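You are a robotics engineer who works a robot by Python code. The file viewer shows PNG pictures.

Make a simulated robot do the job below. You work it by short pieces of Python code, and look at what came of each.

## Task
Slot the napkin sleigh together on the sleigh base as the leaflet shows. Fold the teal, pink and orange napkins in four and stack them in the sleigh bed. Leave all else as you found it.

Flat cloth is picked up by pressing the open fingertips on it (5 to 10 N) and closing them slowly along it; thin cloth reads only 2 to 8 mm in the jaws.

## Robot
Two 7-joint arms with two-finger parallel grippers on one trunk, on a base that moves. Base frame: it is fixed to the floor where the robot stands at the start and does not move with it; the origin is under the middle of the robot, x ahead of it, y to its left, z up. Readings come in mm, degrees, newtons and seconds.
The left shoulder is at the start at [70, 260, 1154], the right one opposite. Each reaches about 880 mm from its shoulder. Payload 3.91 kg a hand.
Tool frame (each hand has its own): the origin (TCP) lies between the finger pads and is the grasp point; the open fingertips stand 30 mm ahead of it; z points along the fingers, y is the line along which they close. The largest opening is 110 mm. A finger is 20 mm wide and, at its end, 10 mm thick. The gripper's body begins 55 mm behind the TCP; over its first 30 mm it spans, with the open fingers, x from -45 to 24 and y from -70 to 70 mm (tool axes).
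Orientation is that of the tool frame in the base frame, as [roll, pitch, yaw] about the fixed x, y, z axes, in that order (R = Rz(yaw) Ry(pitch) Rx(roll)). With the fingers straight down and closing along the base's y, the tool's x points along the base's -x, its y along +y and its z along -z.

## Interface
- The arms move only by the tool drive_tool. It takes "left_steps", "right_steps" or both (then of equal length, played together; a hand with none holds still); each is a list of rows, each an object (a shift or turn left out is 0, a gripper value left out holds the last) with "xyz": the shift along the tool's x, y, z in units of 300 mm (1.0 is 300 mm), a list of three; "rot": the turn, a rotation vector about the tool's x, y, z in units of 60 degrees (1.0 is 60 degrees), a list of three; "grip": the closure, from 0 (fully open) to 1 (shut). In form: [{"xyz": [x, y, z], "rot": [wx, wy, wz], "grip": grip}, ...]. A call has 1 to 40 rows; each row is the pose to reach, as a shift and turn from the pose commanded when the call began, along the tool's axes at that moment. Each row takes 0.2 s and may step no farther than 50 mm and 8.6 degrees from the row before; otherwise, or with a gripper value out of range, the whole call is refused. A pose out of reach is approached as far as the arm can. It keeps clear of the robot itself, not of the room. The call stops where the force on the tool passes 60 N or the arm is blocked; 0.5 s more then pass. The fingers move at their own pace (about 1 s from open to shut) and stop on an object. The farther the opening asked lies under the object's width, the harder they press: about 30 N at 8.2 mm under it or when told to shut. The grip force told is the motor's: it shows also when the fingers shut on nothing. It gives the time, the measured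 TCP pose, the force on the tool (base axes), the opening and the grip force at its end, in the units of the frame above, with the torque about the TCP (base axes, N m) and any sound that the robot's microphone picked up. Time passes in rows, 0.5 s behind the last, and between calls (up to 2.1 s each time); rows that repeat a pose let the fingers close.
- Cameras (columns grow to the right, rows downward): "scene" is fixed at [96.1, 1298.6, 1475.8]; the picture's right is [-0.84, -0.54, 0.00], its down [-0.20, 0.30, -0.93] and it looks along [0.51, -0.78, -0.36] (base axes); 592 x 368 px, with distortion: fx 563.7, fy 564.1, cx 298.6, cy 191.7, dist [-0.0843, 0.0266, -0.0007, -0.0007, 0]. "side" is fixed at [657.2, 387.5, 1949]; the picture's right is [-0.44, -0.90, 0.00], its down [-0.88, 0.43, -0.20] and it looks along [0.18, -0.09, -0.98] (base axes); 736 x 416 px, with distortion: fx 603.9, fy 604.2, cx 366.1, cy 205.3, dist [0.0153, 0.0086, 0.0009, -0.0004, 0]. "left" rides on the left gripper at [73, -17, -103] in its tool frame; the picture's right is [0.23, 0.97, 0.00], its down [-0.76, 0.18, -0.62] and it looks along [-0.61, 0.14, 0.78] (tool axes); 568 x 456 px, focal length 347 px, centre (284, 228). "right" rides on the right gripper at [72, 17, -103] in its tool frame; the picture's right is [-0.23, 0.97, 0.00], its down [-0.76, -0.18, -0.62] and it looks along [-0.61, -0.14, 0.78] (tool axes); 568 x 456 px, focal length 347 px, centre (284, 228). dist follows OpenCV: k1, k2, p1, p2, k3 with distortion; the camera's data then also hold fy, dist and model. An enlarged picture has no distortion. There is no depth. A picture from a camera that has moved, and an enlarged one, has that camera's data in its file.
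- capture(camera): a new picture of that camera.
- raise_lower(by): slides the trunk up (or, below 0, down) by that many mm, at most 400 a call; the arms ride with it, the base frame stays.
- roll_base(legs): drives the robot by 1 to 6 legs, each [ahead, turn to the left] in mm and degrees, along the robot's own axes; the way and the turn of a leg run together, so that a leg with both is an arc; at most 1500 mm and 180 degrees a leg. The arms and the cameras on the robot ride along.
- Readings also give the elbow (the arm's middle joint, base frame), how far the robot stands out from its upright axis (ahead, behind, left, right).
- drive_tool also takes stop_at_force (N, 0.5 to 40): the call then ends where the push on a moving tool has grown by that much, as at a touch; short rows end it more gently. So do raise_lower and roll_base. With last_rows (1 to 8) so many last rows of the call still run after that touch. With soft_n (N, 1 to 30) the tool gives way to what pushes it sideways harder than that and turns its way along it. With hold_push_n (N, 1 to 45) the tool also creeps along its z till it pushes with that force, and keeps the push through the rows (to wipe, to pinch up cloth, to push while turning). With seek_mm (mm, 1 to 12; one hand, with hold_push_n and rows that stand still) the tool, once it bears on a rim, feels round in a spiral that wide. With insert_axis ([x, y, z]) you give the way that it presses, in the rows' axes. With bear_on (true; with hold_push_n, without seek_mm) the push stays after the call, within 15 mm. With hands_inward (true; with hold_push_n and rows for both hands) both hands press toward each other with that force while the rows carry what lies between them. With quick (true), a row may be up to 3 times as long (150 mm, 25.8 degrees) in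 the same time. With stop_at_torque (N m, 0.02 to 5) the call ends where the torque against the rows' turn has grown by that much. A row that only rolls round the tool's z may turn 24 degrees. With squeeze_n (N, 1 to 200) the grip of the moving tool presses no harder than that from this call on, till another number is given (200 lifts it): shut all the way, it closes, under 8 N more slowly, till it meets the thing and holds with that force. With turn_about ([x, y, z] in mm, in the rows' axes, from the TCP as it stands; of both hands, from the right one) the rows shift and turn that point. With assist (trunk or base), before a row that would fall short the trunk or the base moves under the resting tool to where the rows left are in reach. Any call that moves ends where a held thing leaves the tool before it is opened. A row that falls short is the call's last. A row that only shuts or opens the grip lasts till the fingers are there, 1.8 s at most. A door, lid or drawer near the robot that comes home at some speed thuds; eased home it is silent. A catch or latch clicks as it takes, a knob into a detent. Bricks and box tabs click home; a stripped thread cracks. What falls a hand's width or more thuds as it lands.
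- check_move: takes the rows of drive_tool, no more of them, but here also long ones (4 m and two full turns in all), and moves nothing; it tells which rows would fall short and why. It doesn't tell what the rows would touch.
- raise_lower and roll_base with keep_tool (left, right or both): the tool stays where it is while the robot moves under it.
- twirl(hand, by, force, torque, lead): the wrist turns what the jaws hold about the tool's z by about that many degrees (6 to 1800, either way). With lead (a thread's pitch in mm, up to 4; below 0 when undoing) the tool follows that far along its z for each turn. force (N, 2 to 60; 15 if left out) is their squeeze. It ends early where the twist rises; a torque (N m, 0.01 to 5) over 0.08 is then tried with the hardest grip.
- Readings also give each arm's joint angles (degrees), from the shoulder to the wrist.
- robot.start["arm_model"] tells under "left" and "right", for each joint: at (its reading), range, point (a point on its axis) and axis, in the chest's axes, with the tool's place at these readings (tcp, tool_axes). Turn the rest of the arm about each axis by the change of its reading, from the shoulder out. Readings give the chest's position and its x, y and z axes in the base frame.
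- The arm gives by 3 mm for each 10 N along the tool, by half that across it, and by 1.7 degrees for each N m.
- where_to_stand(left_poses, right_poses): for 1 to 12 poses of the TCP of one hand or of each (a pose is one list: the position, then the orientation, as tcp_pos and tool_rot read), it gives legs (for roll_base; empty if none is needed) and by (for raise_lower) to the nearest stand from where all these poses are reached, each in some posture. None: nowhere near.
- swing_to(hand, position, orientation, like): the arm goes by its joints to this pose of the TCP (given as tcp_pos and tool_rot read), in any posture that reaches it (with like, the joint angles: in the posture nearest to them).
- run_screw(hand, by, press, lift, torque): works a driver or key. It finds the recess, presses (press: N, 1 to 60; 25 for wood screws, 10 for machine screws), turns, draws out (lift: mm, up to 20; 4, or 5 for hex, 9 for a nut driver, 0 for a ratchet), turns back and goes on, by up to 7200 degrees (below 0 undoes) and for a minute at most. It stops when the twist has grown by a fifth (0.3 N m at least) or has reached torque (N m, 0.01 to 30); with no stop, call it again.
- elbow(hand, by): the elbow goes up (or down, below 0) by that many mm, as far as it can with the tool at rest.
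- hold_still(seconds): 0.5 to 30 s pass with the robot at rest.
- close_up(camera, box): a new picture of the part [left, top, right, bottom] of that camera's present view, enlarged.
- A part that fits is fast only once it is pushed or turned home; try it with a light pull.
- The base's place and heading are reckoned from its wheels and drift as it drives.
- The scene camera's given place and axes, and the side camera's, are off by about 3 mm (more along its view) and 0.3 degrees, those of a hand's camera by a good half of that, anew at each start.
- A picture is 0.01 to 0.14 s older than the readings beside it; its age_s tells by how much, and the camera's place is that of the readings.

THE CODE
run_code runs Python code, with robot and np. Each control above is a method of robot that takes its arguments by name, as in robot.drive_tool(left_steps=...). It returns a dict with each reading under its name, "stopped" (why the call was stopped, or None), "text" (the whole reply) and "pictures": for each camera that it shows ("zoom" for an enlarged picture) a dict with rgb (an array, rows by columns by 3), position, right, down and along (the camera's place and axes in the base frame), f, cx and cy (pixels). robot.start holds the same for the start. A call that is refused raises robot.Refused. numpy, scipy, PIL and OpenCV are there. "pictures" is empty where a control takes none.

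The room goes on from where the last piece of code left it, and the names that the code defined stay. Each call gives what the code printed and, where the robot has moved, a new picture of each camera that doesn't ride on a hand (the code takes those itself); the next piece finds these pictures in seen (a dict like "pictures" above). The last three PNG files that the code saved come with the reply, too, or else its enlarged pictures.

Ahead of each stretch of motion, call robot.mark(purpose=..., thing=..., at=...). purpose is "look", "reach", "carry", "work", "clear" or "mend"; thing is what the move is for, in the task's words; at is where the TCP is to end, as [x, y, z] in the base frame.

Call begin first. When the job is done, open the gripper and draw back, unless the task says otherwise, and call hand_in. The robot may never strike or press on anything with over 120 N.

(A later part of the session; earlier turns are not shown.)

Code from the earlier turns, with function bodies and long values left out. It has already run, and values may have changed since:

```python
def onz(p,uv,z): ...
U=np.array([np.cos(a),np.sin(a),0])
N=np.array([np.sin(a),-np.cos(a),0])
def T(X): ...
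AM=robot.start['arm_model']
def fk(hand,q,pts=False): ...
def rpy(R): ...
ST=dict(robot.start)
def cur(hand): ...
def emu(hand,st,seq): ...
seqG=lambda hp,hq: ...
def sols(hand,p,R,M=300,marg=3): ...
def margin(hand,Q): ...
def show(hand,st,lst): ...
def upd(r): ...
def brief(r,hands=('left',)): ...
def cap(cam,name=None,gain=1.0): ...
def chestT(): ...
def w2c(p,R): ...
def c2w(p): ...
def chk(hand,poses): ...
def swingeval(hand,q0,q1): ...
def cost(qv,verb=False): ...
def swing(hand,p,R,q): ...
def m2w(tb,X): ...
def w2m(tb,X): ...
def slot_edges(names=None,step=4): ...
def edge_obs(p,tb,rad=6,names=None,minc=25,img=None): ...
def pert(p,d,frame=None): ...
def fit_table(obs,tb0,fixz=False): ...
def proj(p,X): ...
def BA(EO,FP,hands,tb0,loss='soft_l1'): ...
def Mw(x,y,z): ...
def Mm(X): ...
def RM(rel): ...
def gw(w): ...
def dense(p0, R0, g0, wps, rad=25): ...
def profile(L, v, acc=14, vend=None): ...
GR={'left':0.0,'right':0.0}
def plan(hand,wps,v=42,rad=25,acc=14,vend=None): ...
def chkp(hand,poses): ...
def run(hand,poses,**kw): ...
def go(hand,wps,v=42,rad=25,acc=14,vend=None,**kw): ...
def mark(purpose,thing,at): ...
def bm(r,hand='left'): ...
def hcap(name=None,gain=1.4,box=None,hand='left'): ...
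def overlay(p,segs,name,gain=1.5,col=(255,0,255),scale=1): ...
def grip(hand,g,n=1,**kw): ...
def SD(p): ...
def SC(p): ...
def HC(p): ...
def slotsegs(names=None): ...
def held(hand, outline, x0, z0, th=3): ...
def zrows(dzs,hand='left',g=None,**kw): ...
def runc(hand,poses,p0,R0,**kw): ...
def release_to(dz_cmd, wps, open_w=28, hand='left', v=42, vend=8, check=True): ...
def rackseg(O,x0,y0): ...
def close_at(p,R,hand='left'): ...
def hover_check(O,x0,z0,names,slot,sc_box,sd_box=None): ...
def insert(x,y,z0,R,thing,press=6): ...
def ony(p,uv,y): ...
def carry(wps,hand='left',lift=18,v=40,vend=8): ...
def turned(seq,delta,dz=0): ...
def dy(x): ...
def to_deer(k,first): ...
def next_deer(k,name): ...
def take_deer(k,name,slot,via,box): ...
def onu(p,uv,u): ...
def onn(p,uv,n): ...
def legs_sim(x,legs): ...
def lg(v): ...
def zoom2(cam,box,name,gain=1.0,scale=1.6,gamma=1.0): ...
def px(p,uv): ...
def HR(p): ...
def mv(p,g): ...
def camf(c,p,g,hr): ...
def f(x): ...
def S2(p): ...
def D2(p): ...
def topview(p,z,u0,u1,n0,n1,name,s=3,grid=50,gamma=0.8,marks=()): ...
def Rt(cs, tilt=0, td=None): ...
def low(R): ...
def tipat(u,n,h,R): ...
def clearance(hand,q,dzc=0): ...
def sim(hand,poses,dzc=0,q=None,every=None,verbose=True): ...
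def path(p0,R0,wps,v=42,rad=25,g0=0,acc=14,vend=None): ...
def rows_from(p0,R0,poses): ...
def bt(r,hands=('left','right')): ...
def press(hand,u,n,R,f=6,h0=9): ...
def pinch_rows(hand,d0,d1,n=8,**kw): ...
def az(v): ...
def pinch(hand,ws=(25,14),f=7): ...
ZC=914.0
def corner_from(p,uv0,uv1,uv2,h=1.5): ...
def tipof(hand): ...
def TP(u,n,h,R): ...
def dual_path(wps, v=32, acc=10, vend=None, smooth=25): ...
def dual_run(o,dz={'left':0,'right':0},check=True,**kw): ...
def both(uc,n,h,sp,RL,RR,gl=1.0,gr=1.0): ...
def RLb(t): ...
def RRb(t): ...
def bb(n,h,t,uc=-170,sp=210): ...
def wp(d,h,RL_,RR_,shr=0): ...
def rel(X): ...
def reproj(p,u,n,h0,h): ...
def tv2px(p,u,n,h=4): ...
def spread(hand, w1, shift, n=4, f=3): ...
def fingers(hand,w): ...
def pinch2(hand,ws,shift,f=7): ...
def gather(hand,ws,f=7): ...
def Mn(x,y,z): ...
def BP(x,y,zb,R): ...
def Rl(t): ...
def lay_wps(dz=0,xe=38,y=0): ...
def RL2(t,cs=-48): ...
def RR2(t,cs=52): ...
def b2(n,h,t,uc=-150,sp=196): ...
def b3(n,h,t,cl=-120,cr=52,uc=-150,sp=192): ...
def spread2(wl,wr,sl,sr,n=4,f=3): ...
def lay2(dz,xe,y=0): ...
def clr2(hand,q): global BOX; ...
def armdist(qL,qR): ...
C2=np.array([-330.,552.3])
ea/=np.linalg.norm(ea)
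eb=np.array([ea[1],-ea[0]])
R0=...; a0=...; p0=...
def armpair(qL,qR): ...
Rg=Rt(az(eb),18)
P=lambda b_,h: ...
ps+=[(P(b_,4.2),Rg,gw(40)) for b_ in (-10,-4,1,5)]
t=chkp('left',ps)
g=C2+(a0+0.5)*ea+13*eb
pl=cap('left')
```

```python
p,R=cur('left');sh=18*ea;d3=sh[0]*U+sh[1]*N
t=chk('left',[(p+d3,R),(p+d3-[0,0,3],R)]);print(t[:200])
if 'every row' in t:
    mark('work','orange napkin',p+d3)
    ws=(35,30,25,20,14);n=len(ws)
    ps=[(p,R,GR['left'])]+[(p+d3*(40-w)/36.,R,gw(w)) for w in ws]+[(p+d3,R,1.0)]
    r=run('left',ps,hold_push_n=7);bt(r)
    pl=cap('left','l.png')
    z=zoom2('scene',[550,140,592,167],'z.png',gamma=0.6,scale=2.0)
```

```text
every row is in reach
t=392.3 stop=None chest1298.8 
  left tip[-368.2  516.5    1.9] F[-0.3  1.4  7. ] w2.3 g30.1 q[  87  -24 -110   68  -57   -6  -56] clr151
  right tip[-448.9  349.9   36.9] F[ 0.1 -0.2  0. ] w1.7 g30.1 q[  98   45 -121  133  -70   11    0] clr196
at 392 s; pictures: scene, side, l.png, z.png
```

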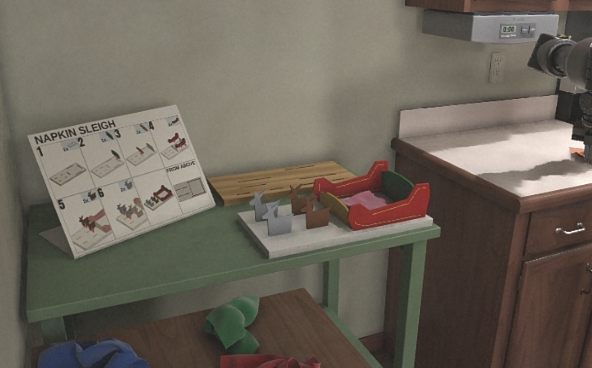

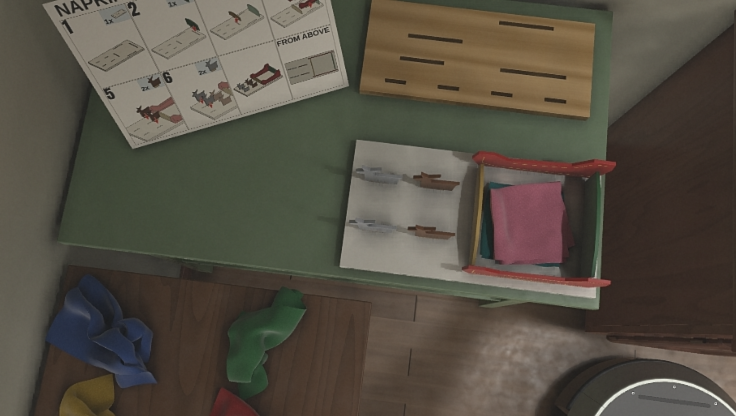

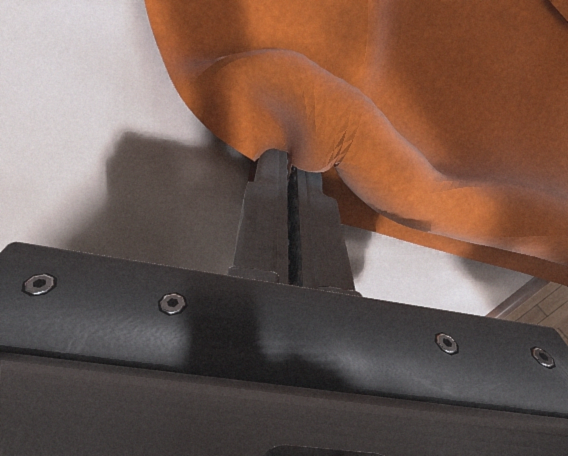

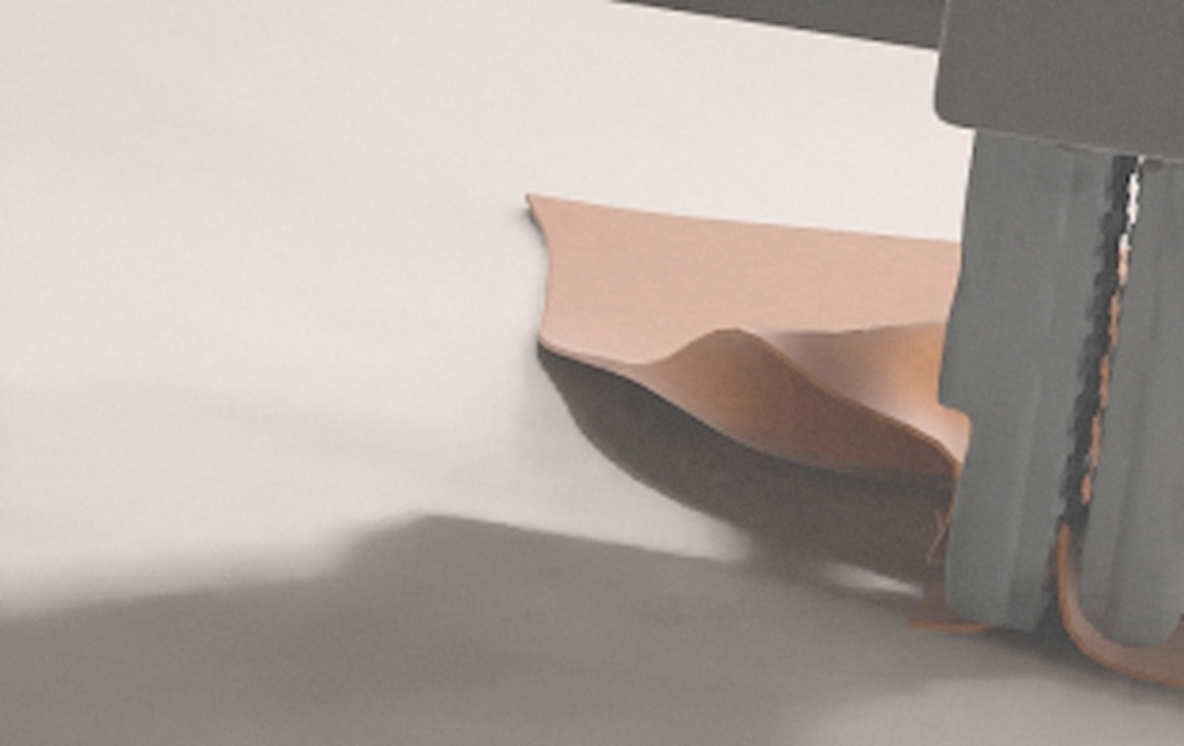

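```python
def pair(uc,n,h,ez,sp,RL,RR,dh=0):
    e=np.array([np.sin(np.radians(ez)),np.cos(np.radians(ez))])*sp/2
    return ((uc+e[0],n+e[1],h+dh/2,RL,1.0),(uc-e[0],n-e[1],h-dh/2,RR,1.0))
wps=[pair(-385,438,70,34,186,Rt(-54,15),Rt(2,22,180),dh=-10),
     pair(-285,445,170,60,186,Rt(-29,4,-90),Rt(26,18,180)),
     pair(-190,420,265,84,186,Rt(-6,15,180),Rt(48,19,180)),
     pair(-150,400,305,90,186,RL2(22,0),RR2(22,54))]
o=dual_path(wps,v=32,acc=9,smooth=35)
qL=qR=None;mg=1e9
for a_,b_ in zip(o['left'],o['right']):
    qL=sim('left',[a_],q=qL,verbose=False);qR=sim('right',[b_],q=qR,verbose=False);pp=armpair(qL,qR)[0];mg=min(mg,pp[0])
print('min gap',mg,'now',armpair(np.array(ST['left_joint angles']),np.array(ST['right_joint angles'])))
r=dual_run(o,dz={'left':3,'right':0},check='only')
```

```text
min gap 13 now [(18, 'body', 'body'), (32, 'body', 'cam'), (33, 'cam', 'cam')]
18 rows; tip spacing 181 194
left end [123.  17. -93. 115. -77.  53.  13.] max err 0.1 min clear 96
right end [ 133.   16. -108.  117.  -58.   56.  -36.] max err 0.0 min clear 141
every row is in reach
at 392 s; pictures: scene, side
```

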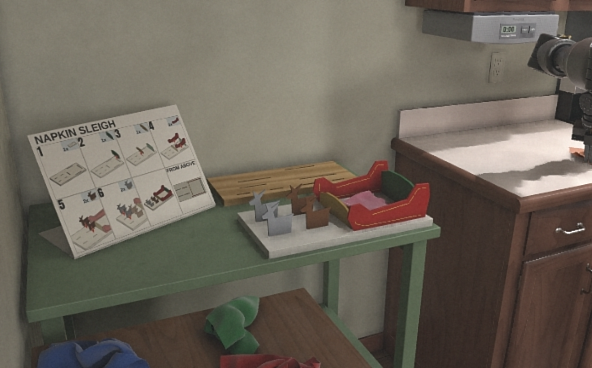

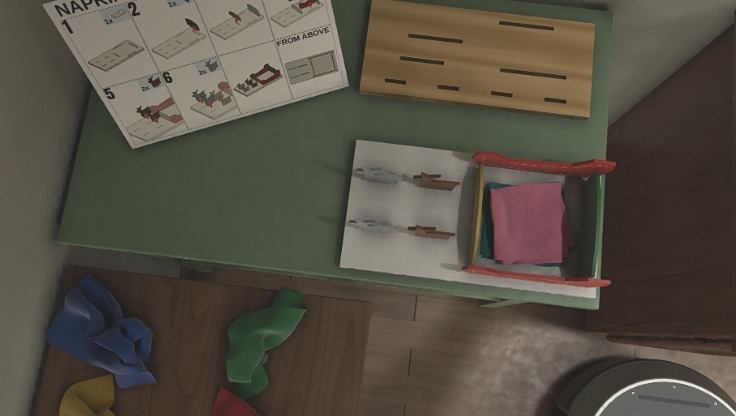

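```python
wps=[pair(-385,438,70,34,191,Rt(-54,15),Rt(2,22,180),dh=-10),
     pair(-285,445,170,60,191,Rt(-29,4,-90),Rt(26,18,180)),
     pair(-190,420,265,84,190,Rt(-6,15,180),Rt(48,19,180)),
     pair(-150,400,305,90,189,RL2(22,0),RR2(22,54))]
o=dual_path(wps,v=32,acc=9,smooth=35)
mark('work','orange napkin',o['left'][-1][0])
r=dual_run(o,dz={'left':3,'right':0})
z=zoom2('scene',[535,60,592,180],'z.png',gamma=0.6,scale=2.2)
pl=cap('left','l.png');pr=cap('right','r.png')
```

```text
18 rows; tip spacing 186 195
left end [123.  17. -93. 115. -77.  53.  13.] max err 0.1 min clear 95
right end [ 133.   16. -108.  117.  -58.   56.  -37.] max err 0.0 min clear 142
t=396.8 stop=None chest1299.8 
  left tip[-56.6 405.6 303.1] F[-0.1  0.2 -0.5] w2.3 g30.0 q[ 128   17 -100  116  -67   55   15] clr124
  right tip[-240.   406.4  303.1] F[-0.  -0.4 -0.3] w1.7 g29.9 q[126  17 -97 116 -71  54 -39] clr146
at 397 s; pictures: scene, side, z.png, l.png, r.png
```

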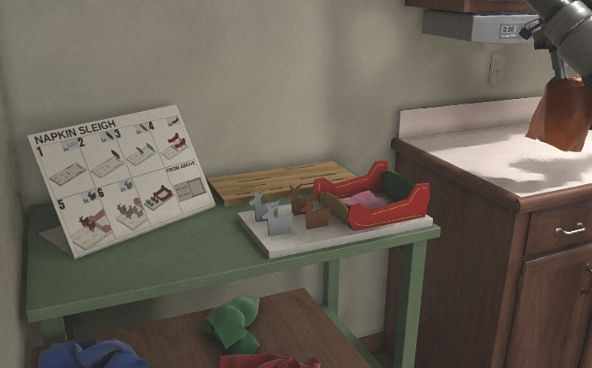

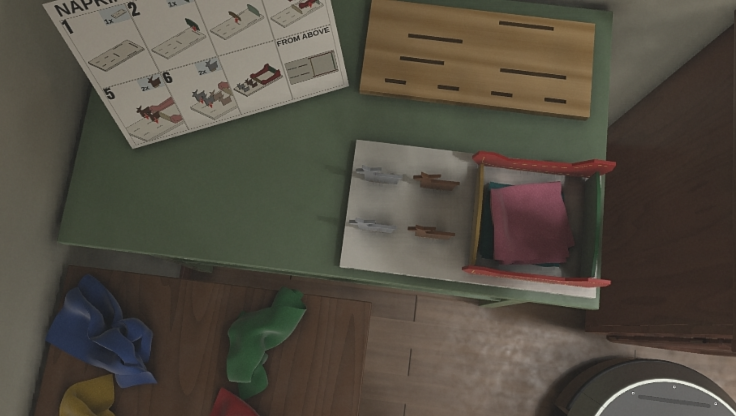

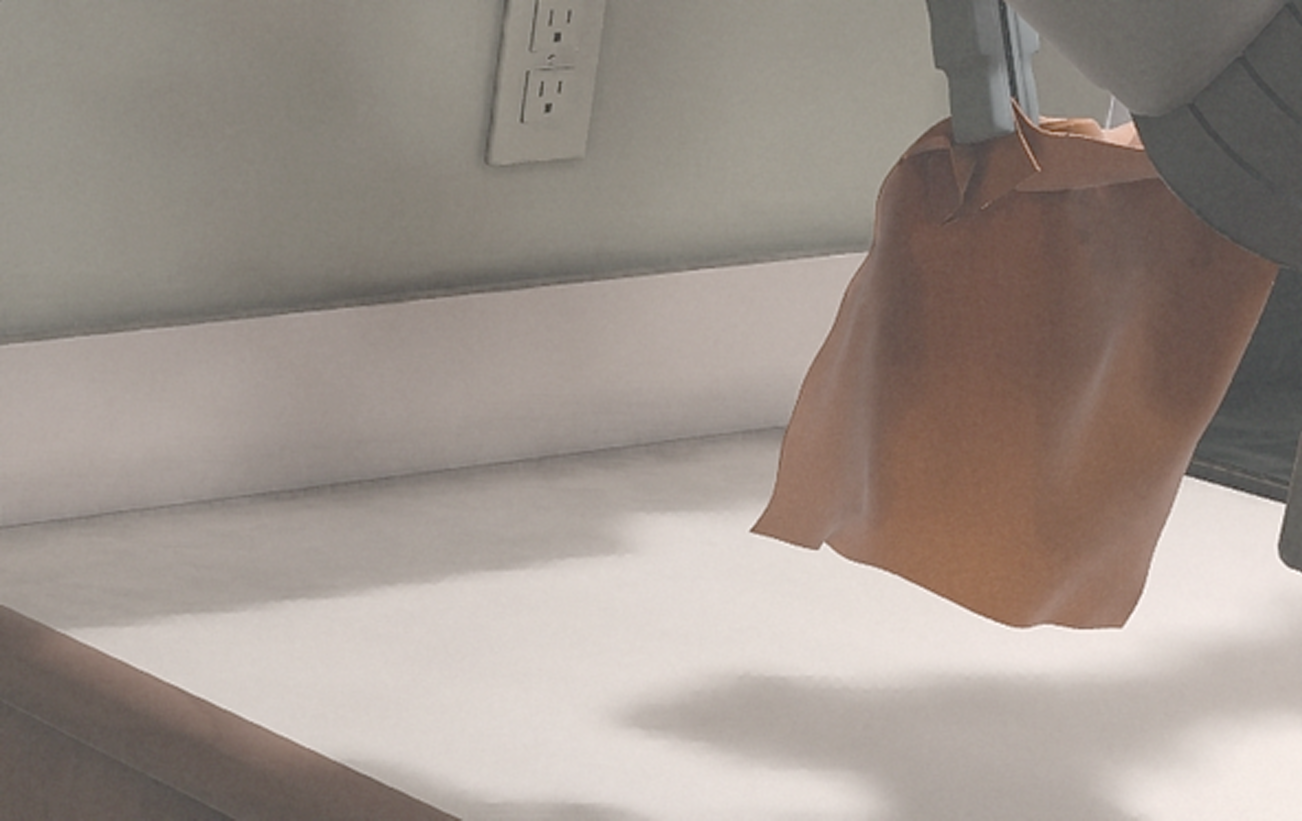

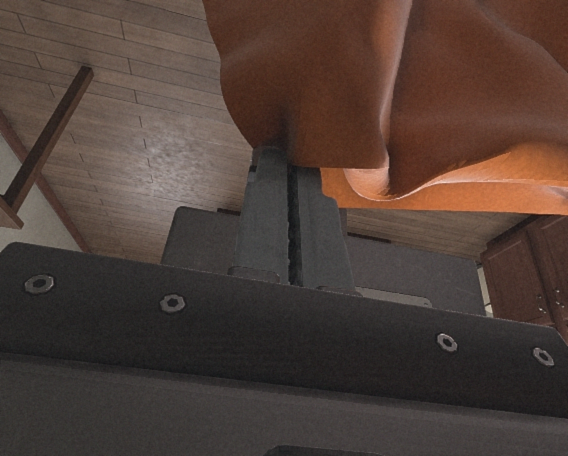

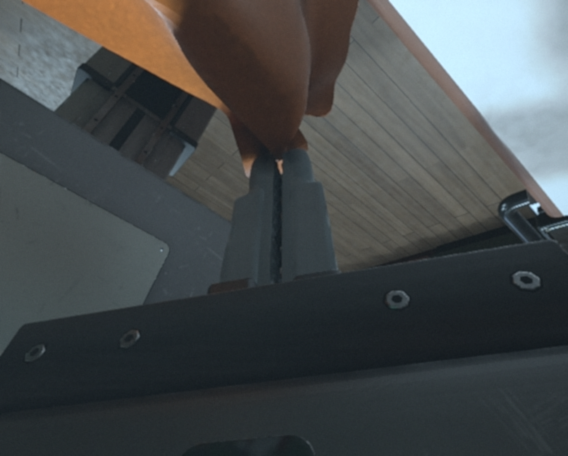

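```python
z1=zoom2('left',[200,60,440,250],'z1.png',gamma=0.5,scale=1.8)
z2=zoom2('right',[170,30,370,200],'z2.png',gamma=0.55,scale=1.8)
z3=zoom2('scene',[540,68,592,105],'z3.png',gamma=0.55,scale=2.0)
zs=S2(z);zs['sc']=z['sc']
for nm,uv in dict(bl=(752,531),b2=(820,548),b3=(1020,627),br=(1125,627)).items():
    print(nm,[np.round(T(onn(zs,px(z,uv),n_))-[0,0,ZC]) for n_ in (400,450)])
```

```text
bl [array([ 35., 400., 160.]), array([-17., 450., 141.])]
b2 [array([ -1., 400., 149.]), array([-55., 450., 130.])]
b3 [array([-118.,  400.,  103.]), array([-177.,  450.,   81.])]
br [array([-178.,  400.,   96.]), array([-240.,  450.,   74.])]
at 398 s; pictures: z1.png, z2.png, z3.png
```

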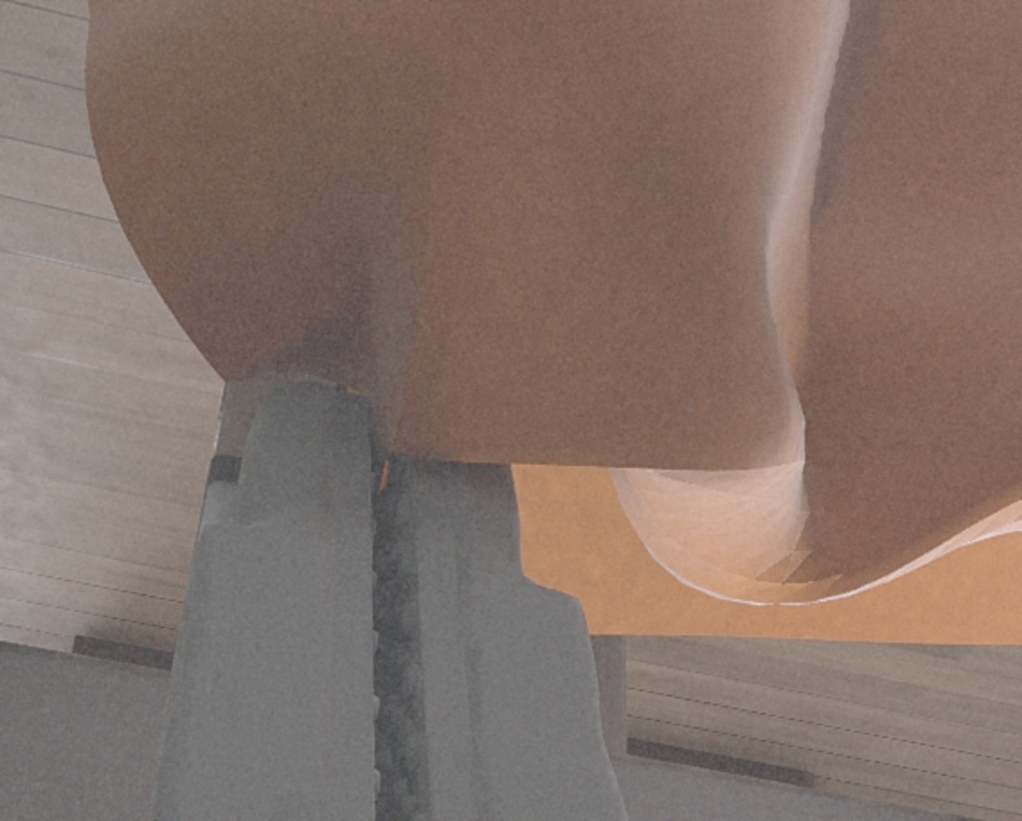

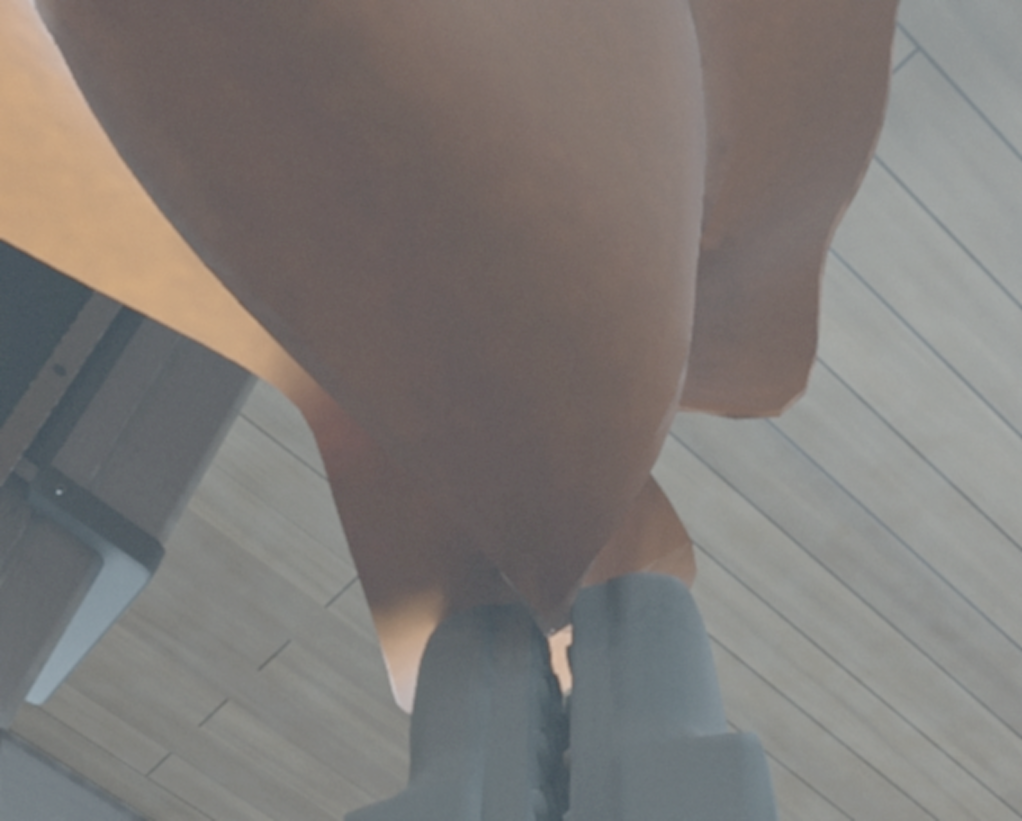

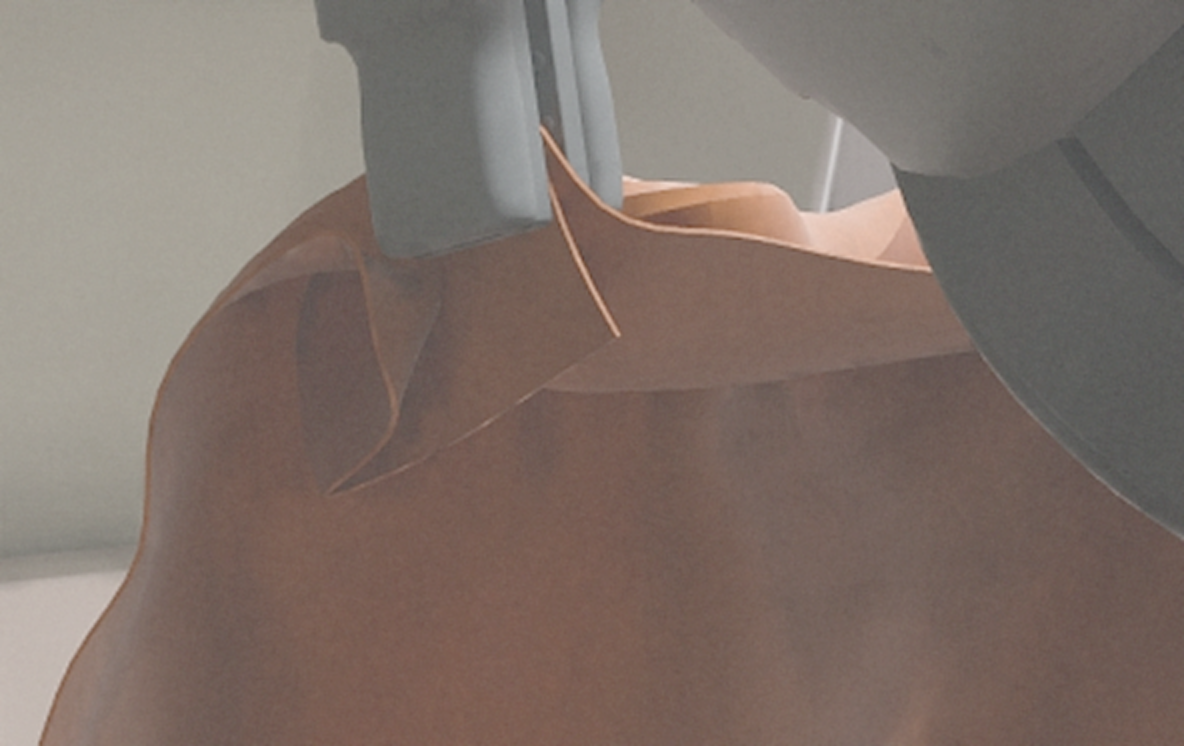

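```python
def sk(nl,hl,nr,hr,t,uc=-150,L=187,cl=0,cr=54):
    du=np.sqrt(L*L-(nl-nr)**2-(hl-hr)**2)/2
    return ((uc+du,nl,hl,RL2(t,cl),1.0),(uc-du,nr,hr,RR2(t,cr),1.0))
wps=[sk(315,225,315,275,33),sk(308,128,308,186,35),sk(395,118,405,176,22),sk(485,85,520,132,4,cl=5),sk(560,50,612,72,-12,cl=10,cr=60),sk(606,24,664,26,-18,cl=14,cr=64)]
o=dual_path(wps,v=28,acc=9,smooth=25)
qL=qR=None;mg=1e9
for a_,b_ in zip(o['left'],o['right']):
    qL=sim('left',[a_],q=qL,verbose=False);qR=sim('right',[b_],q=qR,verbose=False);mg=min(mg,armpair(qL,qR)[0][0])
print('min gap',mg)
r=dual_run(o,check='only')
```

```text
min gap 34
25 rows; tip spacing 186 188
left end [ 103.    5. -129.  103.  -52.  -13.   18.] max err 0.0 min clear 95
right end [ 104.    3. -133.   90.  -47.   -5.  -67.] max err 0.0 min clear 54
every row is in reach
at 398 s; pictures: scene, side
```

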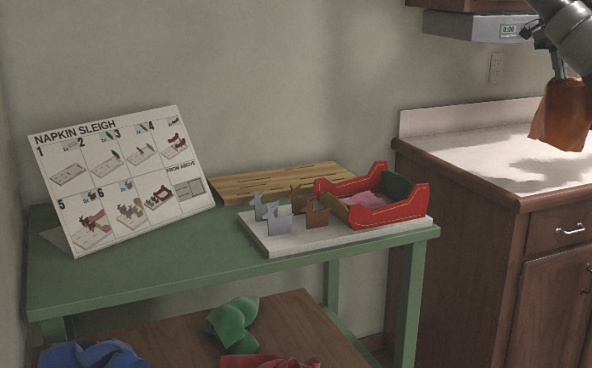

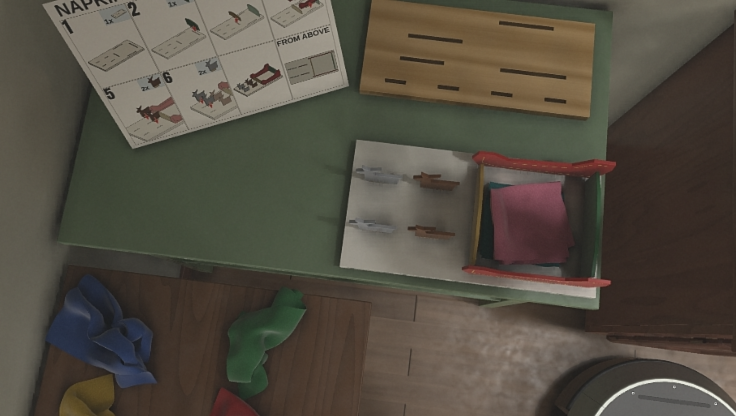

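```python
mark('mend','orange napkin',o['left'][-1][0])
r=dual_run(o)
z=zoom2('scene',[470,115,592,200],'z.png',gamma=0.7)
pl=cap('left','l.png');pr=cap('right','r.png')
```

```text
25 rows; tip spacing 186 188
left end [ 103.    5. -129.  103.  -52.  -13.   18.] max err 0.0 min clear 95
right end [ 104.    3. -133.   90.  -47.   -5.  -67.] max err 0.0 min clear 54
t=403.3 stop=None chest1298.5 
  left tip[-62.3 599.8  21.3] F[ 0.1  0.2 -0.1] w2.3 g29.9 q[  99    8 -121  102  -59  -15   16] clr92
  right tip[-243.4  659.1   25.2] F[ 0.  -0.5  0.1] w1.5 g29.9 q[  99    7 -123   89  -56   -8  -71] clr49
at 404 s; pictures: scene, side, z.png, l.png, r.png
```

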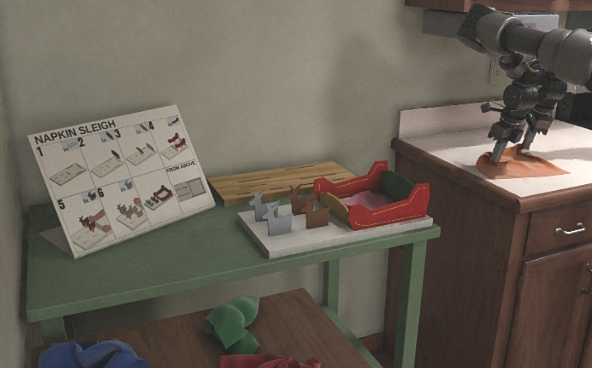

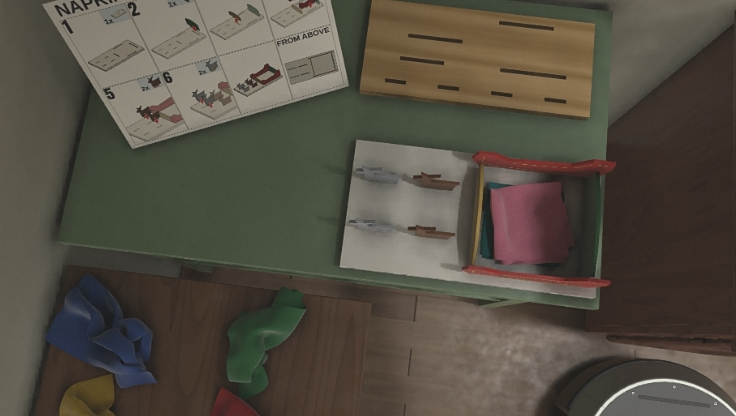

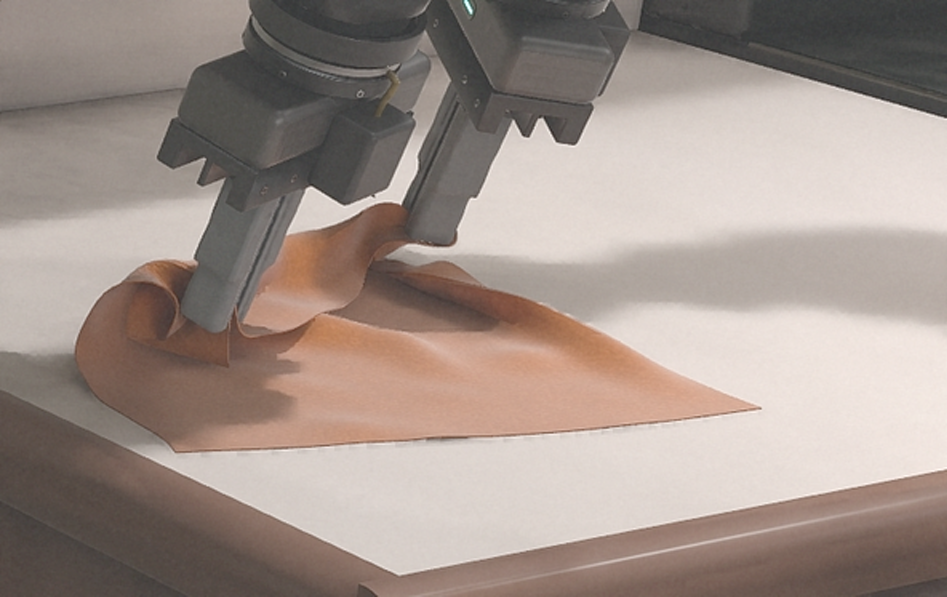

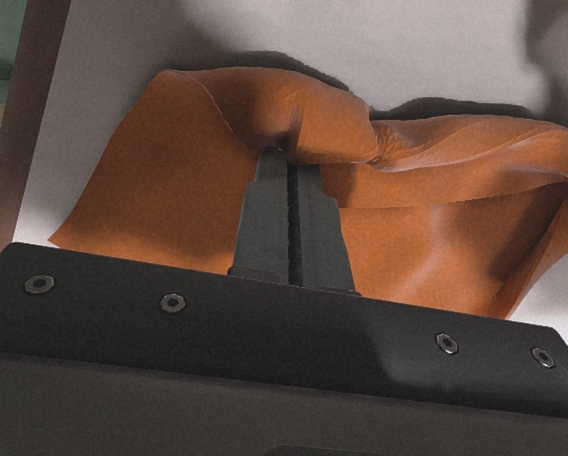

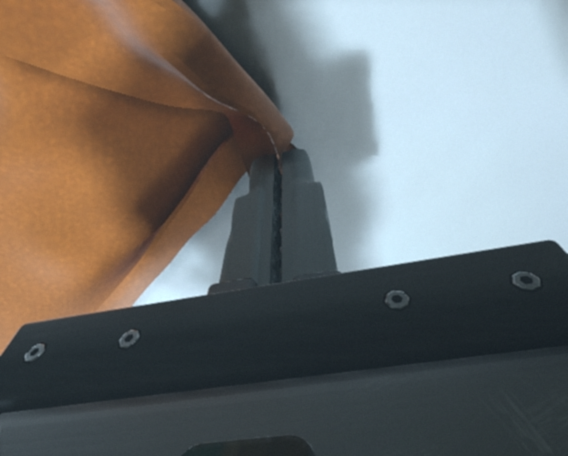

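```python
zs=S2(z);zs['sc']=z['sc']
cL,bL=corner_from(zs,(176,451),(330,445),(140,425))
cR,bR=corner_from(zs,(762,409),(640,425),(690,380))
print(np.round(T(onz(HC(pl),np.array([48,240.]),ZC+1.5))[:2],1),np.linalg.norm(cL-cR),az(cL-cR))
```

```text
corner [ 31.48 520.36] bisector az -60.22835023955278 angle 92.79687978614369
corner [-237.35  463.89] bisector az 41.554519322123696 angle 87.6984116654731
[ 26.8 524.3] 274.69851835552737 78.135803313505
at 404 s; pictures: none, as the robot has not moved
```

```python
mark('mend','orange napkin',TP(-64,645,22,RL2(-20,8)))
o=dual_path([((-64,648,22,RL2(-20,8),1.0),(-249,672,22,RR2(-20,60),1.0))],v=18,acc=8)
r=dual_run(o)
RLc=Rt(-58);RRc=Rt(40)
mark('reach','orange napkin',TP(12,535,52,RLc))
pre={h:[(cur(h)[0]+[0,0,k*2],cur(h)[1],gw(w)) for k,w in enumerate((22,44))] for h in ('left','right')}
GR['left']=GR['right']=gw(44)
o=dual_path([((-62,640,75,RL2(-19,2),gw(44)),(-249,660,72,RR2(-19,58),gw(44))),((-25,575,85,RL2(-8,-30),gw(44)),(-240,560,85,RR2(-8,48),gw(44))),((10,537,52,RLc,gw(44)),(-231,481,52,RRc,gw(44)))],v=34,acc=9,smooth=25)
for h in o: o[h]=pre[h]+o[h]
r=dual_run(o)
z=zoom2('scene',[470,115,592,200],'z.png',gamma=0.7)
pl=cap('left');pr=cap('right')
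topview(HC(pl),ZC+1.5,-90,60,470,620,'tl.png',s=5,grid=20,gamma=0.7)
topview(HR(pr),ZC+1.5,-290,-140,420,570,'tr.png',s=5,grid=20,gamma=0.8)
```

```text
5 rows; tip spacing 185 187
left end [  99.    7. -124.   94.  -56.  -13.    4.] max err 0.0 min clear 69
right end [  98.    8. -123.   89.  -55.  -11.  -69.] max err 0.0 min clear 49
t=405.1 stop=None chest1298.2 
  left tip[-64.8 640.6  20.8] F[ 0.1  0.  -0.3] w2.3 g30.4 q[  99    6 -123   94  -56  -13    4] clr68
  right tip[-253.8  668.6   20.7] F[ 0.2 -0.5 -0.3] w1.5 g30.3 q[  99    8 -124   89  -54  -11  -68] clr51
17 rows; tip spacing 186 247
left end [ 109.   16. -129.  111.  -53.    6.  -58.] max err 0.0 min clear 64
right end [ 104.    8. -119.  116.  -60.    2.  -24.] max err 0.0 min clear 45
t=409.8 stop=None chest1299.0 
  left tip[  9.9 536.6  51.7] F[ 0.   0.2 -0.2] w44.3 g0.1 q[ 107   18 -126  111  -56    4  -59] clr89
  right tip[-231.4  480.1   52.1] F[ 0.1 -0.4 -0.1] w43.5 g0.0 q[ 101   10 -114  116  -66    0  -25] clr122
at 410 s; pictures: scene, side, z.png, tl.png, tr.png
```

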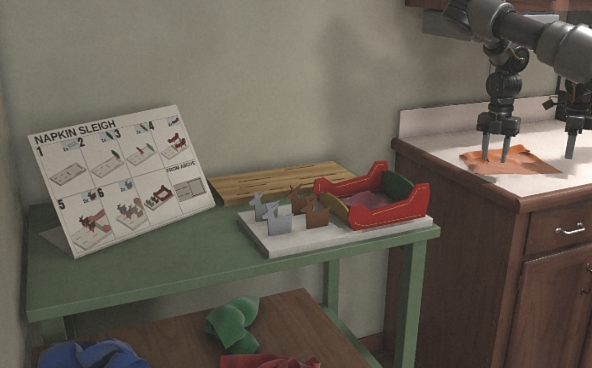

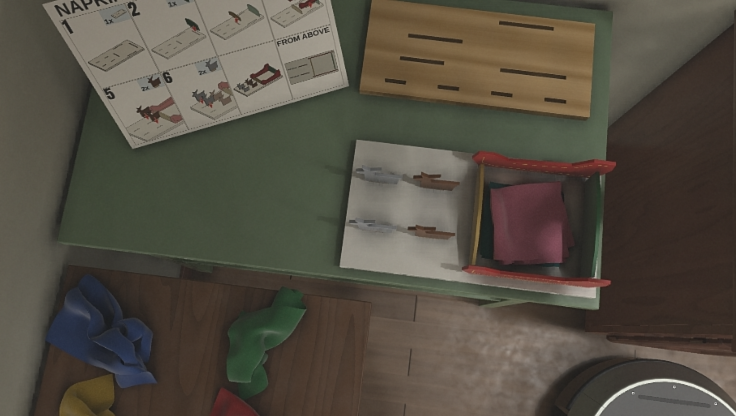

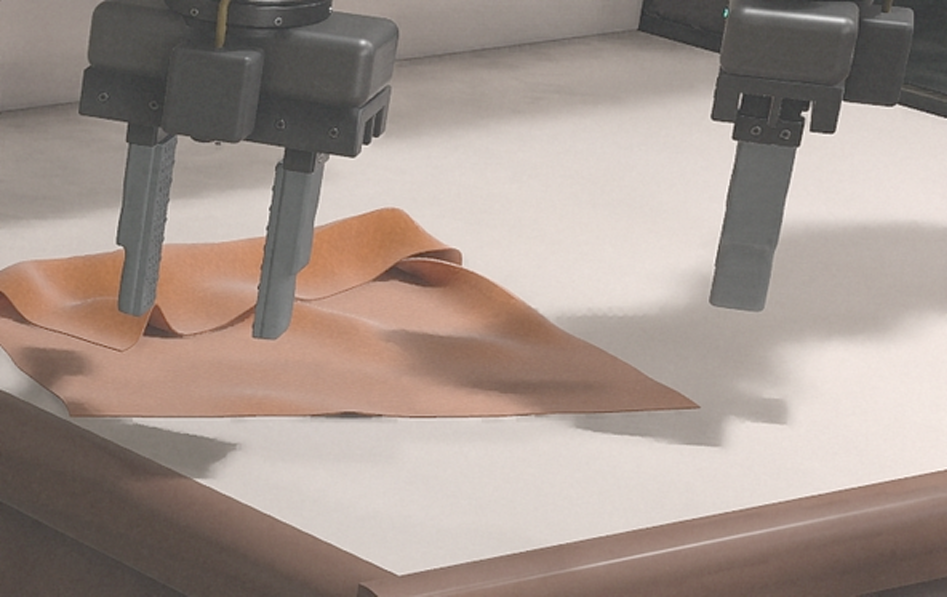

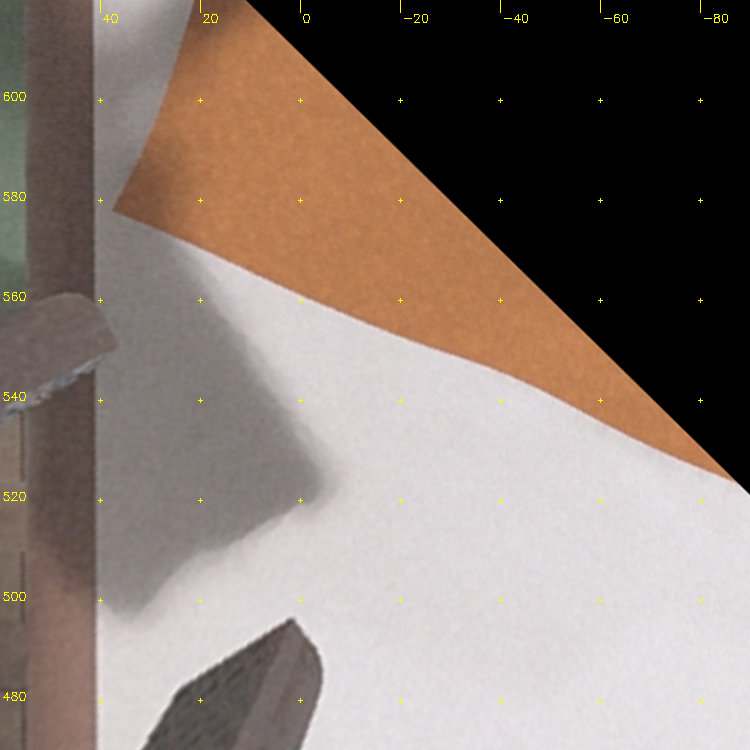

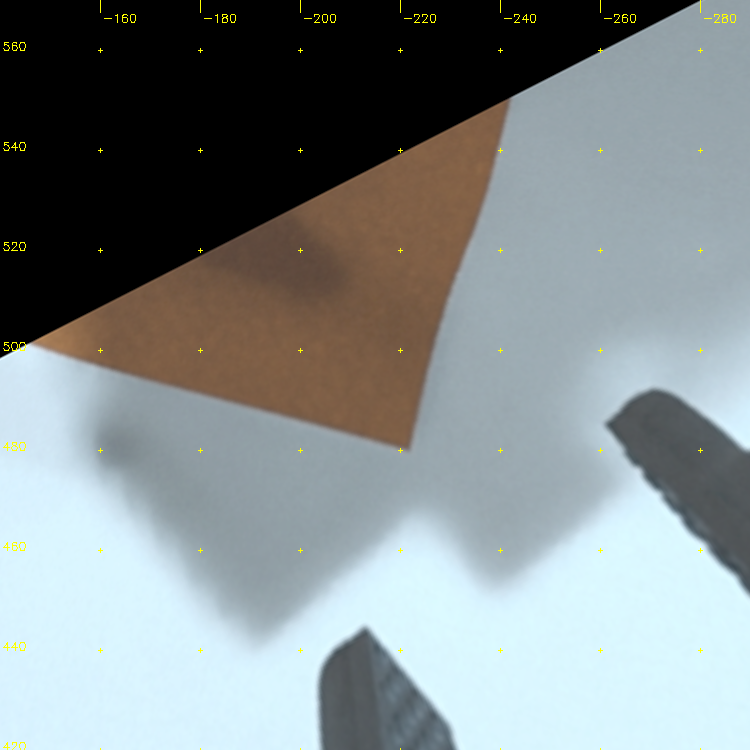

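```python
zs=S2(z);zs['sc']=z['sc']
print('flap',[np.round(T(onz(zs,px(z,uv),ZC+h))[:2]) for uv,h in [((125,350),5),((125,350),15),((30,322),8),((190,336),5)]])
cL=np.array([37.3,577.8]);cR=np.array([-222,480.]);bv=lambda a_:np.array([np.sin(np.radians(a_)),np.cos(np.radians(a_))])
RLc=Rt(-69);RRc=Rt(30);gL=cL+31*bv(-69);gR=cR+31*bv(30)
print(gL,gR)
o=dual_path([((gL[0]+3,gL[1]-4,30,RLc,gw(44)),(gR[0]-3,gR[1]-3,30,RRc,gw(44))),((*gL,7,RLc,gw(44)),(*gR,7,RRc,gw(44)))],v=22,acc=8,smooth=10)
mark('reach','orange napkin',TP(*gL,2,RLc))
r=dual_run(o)
pl=cap('left','l.png');pr=cap('right','r.png')
z=zoom2('scene',[450,130,570,195],'z.png',gamma=0.7)
```

```text
flap [array([-30., 625.]), array([ -9., 602.]), array([-10., 667.]), array([-70., 630.])]
[  8.36 588.91] [-206.5   506.85]
6 rows; tip spacing 230 246
left end [ 101.   14. -129.   95.  -53.    8.  -80.] max err 0.0 min clear 53
right end [  97.    4. -119.  105.  -61.    0.  -21.] max err 0.0 min clear 109
t=411.4 stop=None chest1298.8 
  left tip[  8.6 589.9   6.3] F[-0.   0.4 -0.1] w44.3 g0.0 q[ 100   15 -126   94  -56    7  -81] clr54
  right tip[-207.5  507.1    7.3] F[ 0.  -0.1  0.2] w43.5 g0.2 q[  95    6 -116  104  -64   -1  -22] clr108
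at 411 s; pictures: scene, side, l.png, r.png, z.png
```

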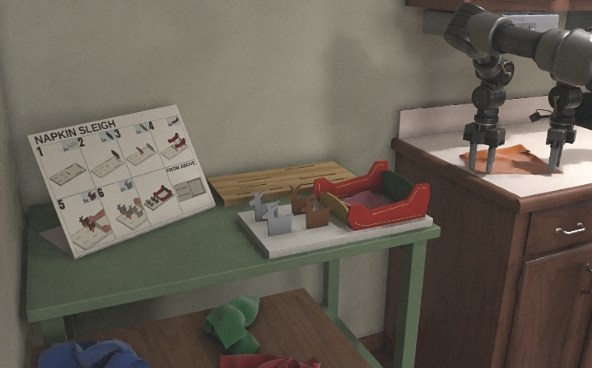

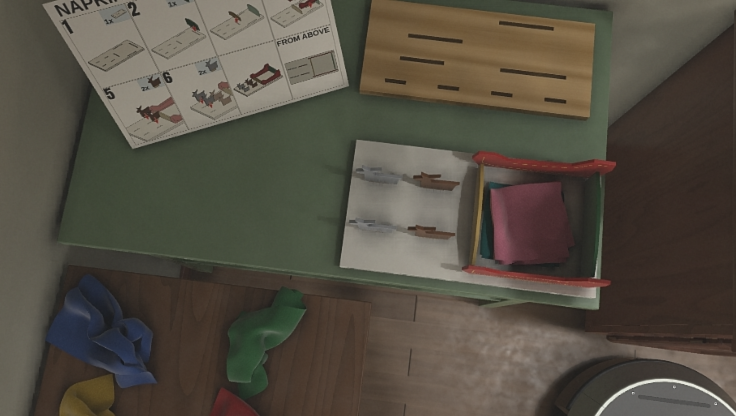

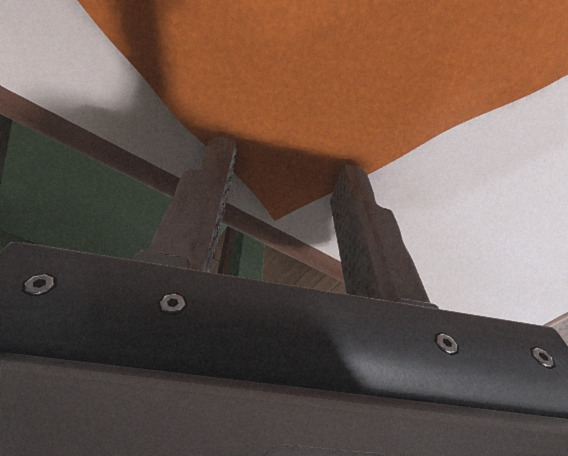

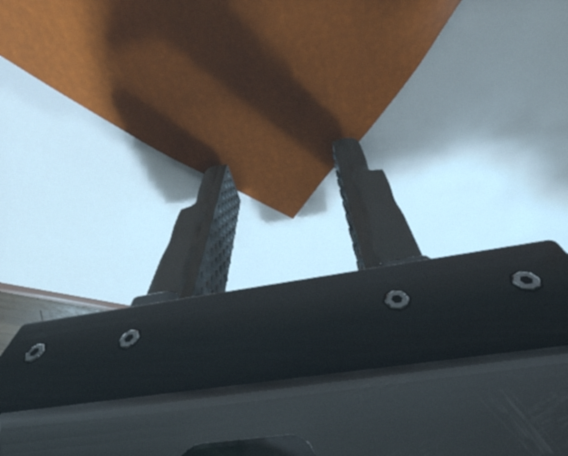

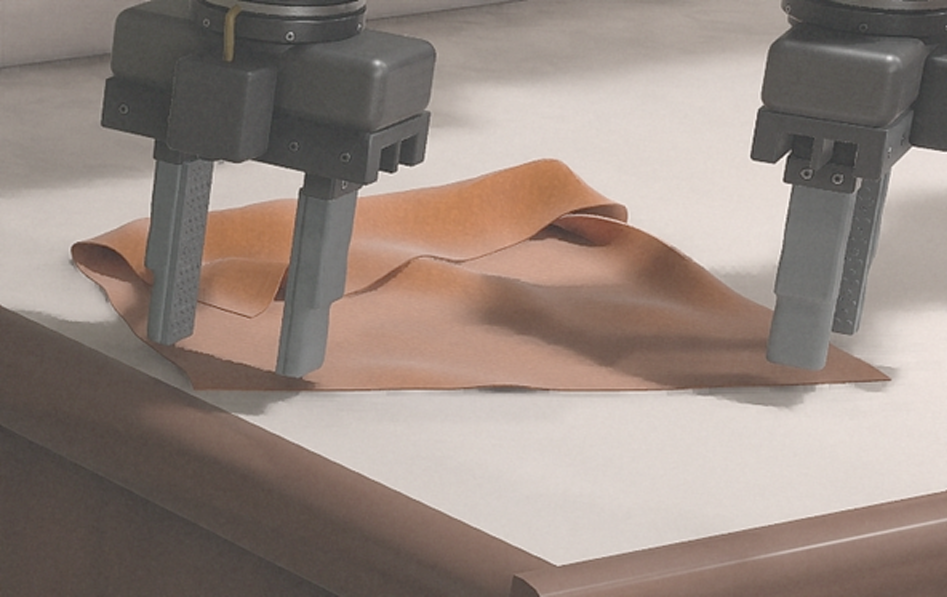

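```python
e=(cL-cR)/np.linalg.norm(cL-cR)
mark('work','orange napkin',cur('left')[0])
st={}
for h in ('left','right'):
    p,R=cur(h);dz=tipof(h)[2]-2.5
    st[h+'_steps']=rows_from(p,R,[(p-[0,0,dz],R,GR[h])]*3)
r=upd(robot.drive_tool(**st,hold_push_n=7));bt(r)
if all(T(np.array(r[h+'_contact_force']))[2]>3.5 for h in ('left','right')):
    st={}
    for h,s in (('left',-16),('right',16)):
        p,R=cur(h);d3=s*(e[0]*U+e[1]*N)
        ps=[(p+d3*(44-w)/38.,R,gw(w)) for w in (39,34,29,24,19,14)]+[(p+d3,R,1.0)]
        st[h+'_steps']=rows_from(p,R,ps)
    r=upd(robot.drive_tool(**st,hold_push_n=7));GR['left']=GR['right']=1.0;bt(r)
pl=cap('left','l.png');pr=cap('right','r.png')
z=zoom2('scene',[450,130,570,195],'z.png',gamma=0.7)
```

```text
t=412.4 stop=None chest1299.2 
  left tip[  8.  588.5   1.2] F[1.1 0.9 7.2] w44.3 g0.1 q[  99   15 -126   94  -56    7  -81] clr58
  right tip[-206.8  506.9    1.2] F[-1.1  0.2  7.9] w43.5 g0.0 q[  94    5 -116  104  -64   -2  -23] clr109
t=414.2 stop=None chest1299.0 
  left tip[ -6.3 582.9   1.3] F[2.  0.5 7.9] w0.0 g23.0 q[  99   13 -126   94  -56    6  -79] clr63
  right tip[-192.4  511.9    1.2] F[-1.2 -1.6  7.4] w2.1 g30.2 q[  94    3 -116  101  -64   -1  -23] clr108
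at 414 s; pictures: scene, side, l.png, r.png, z.png
```

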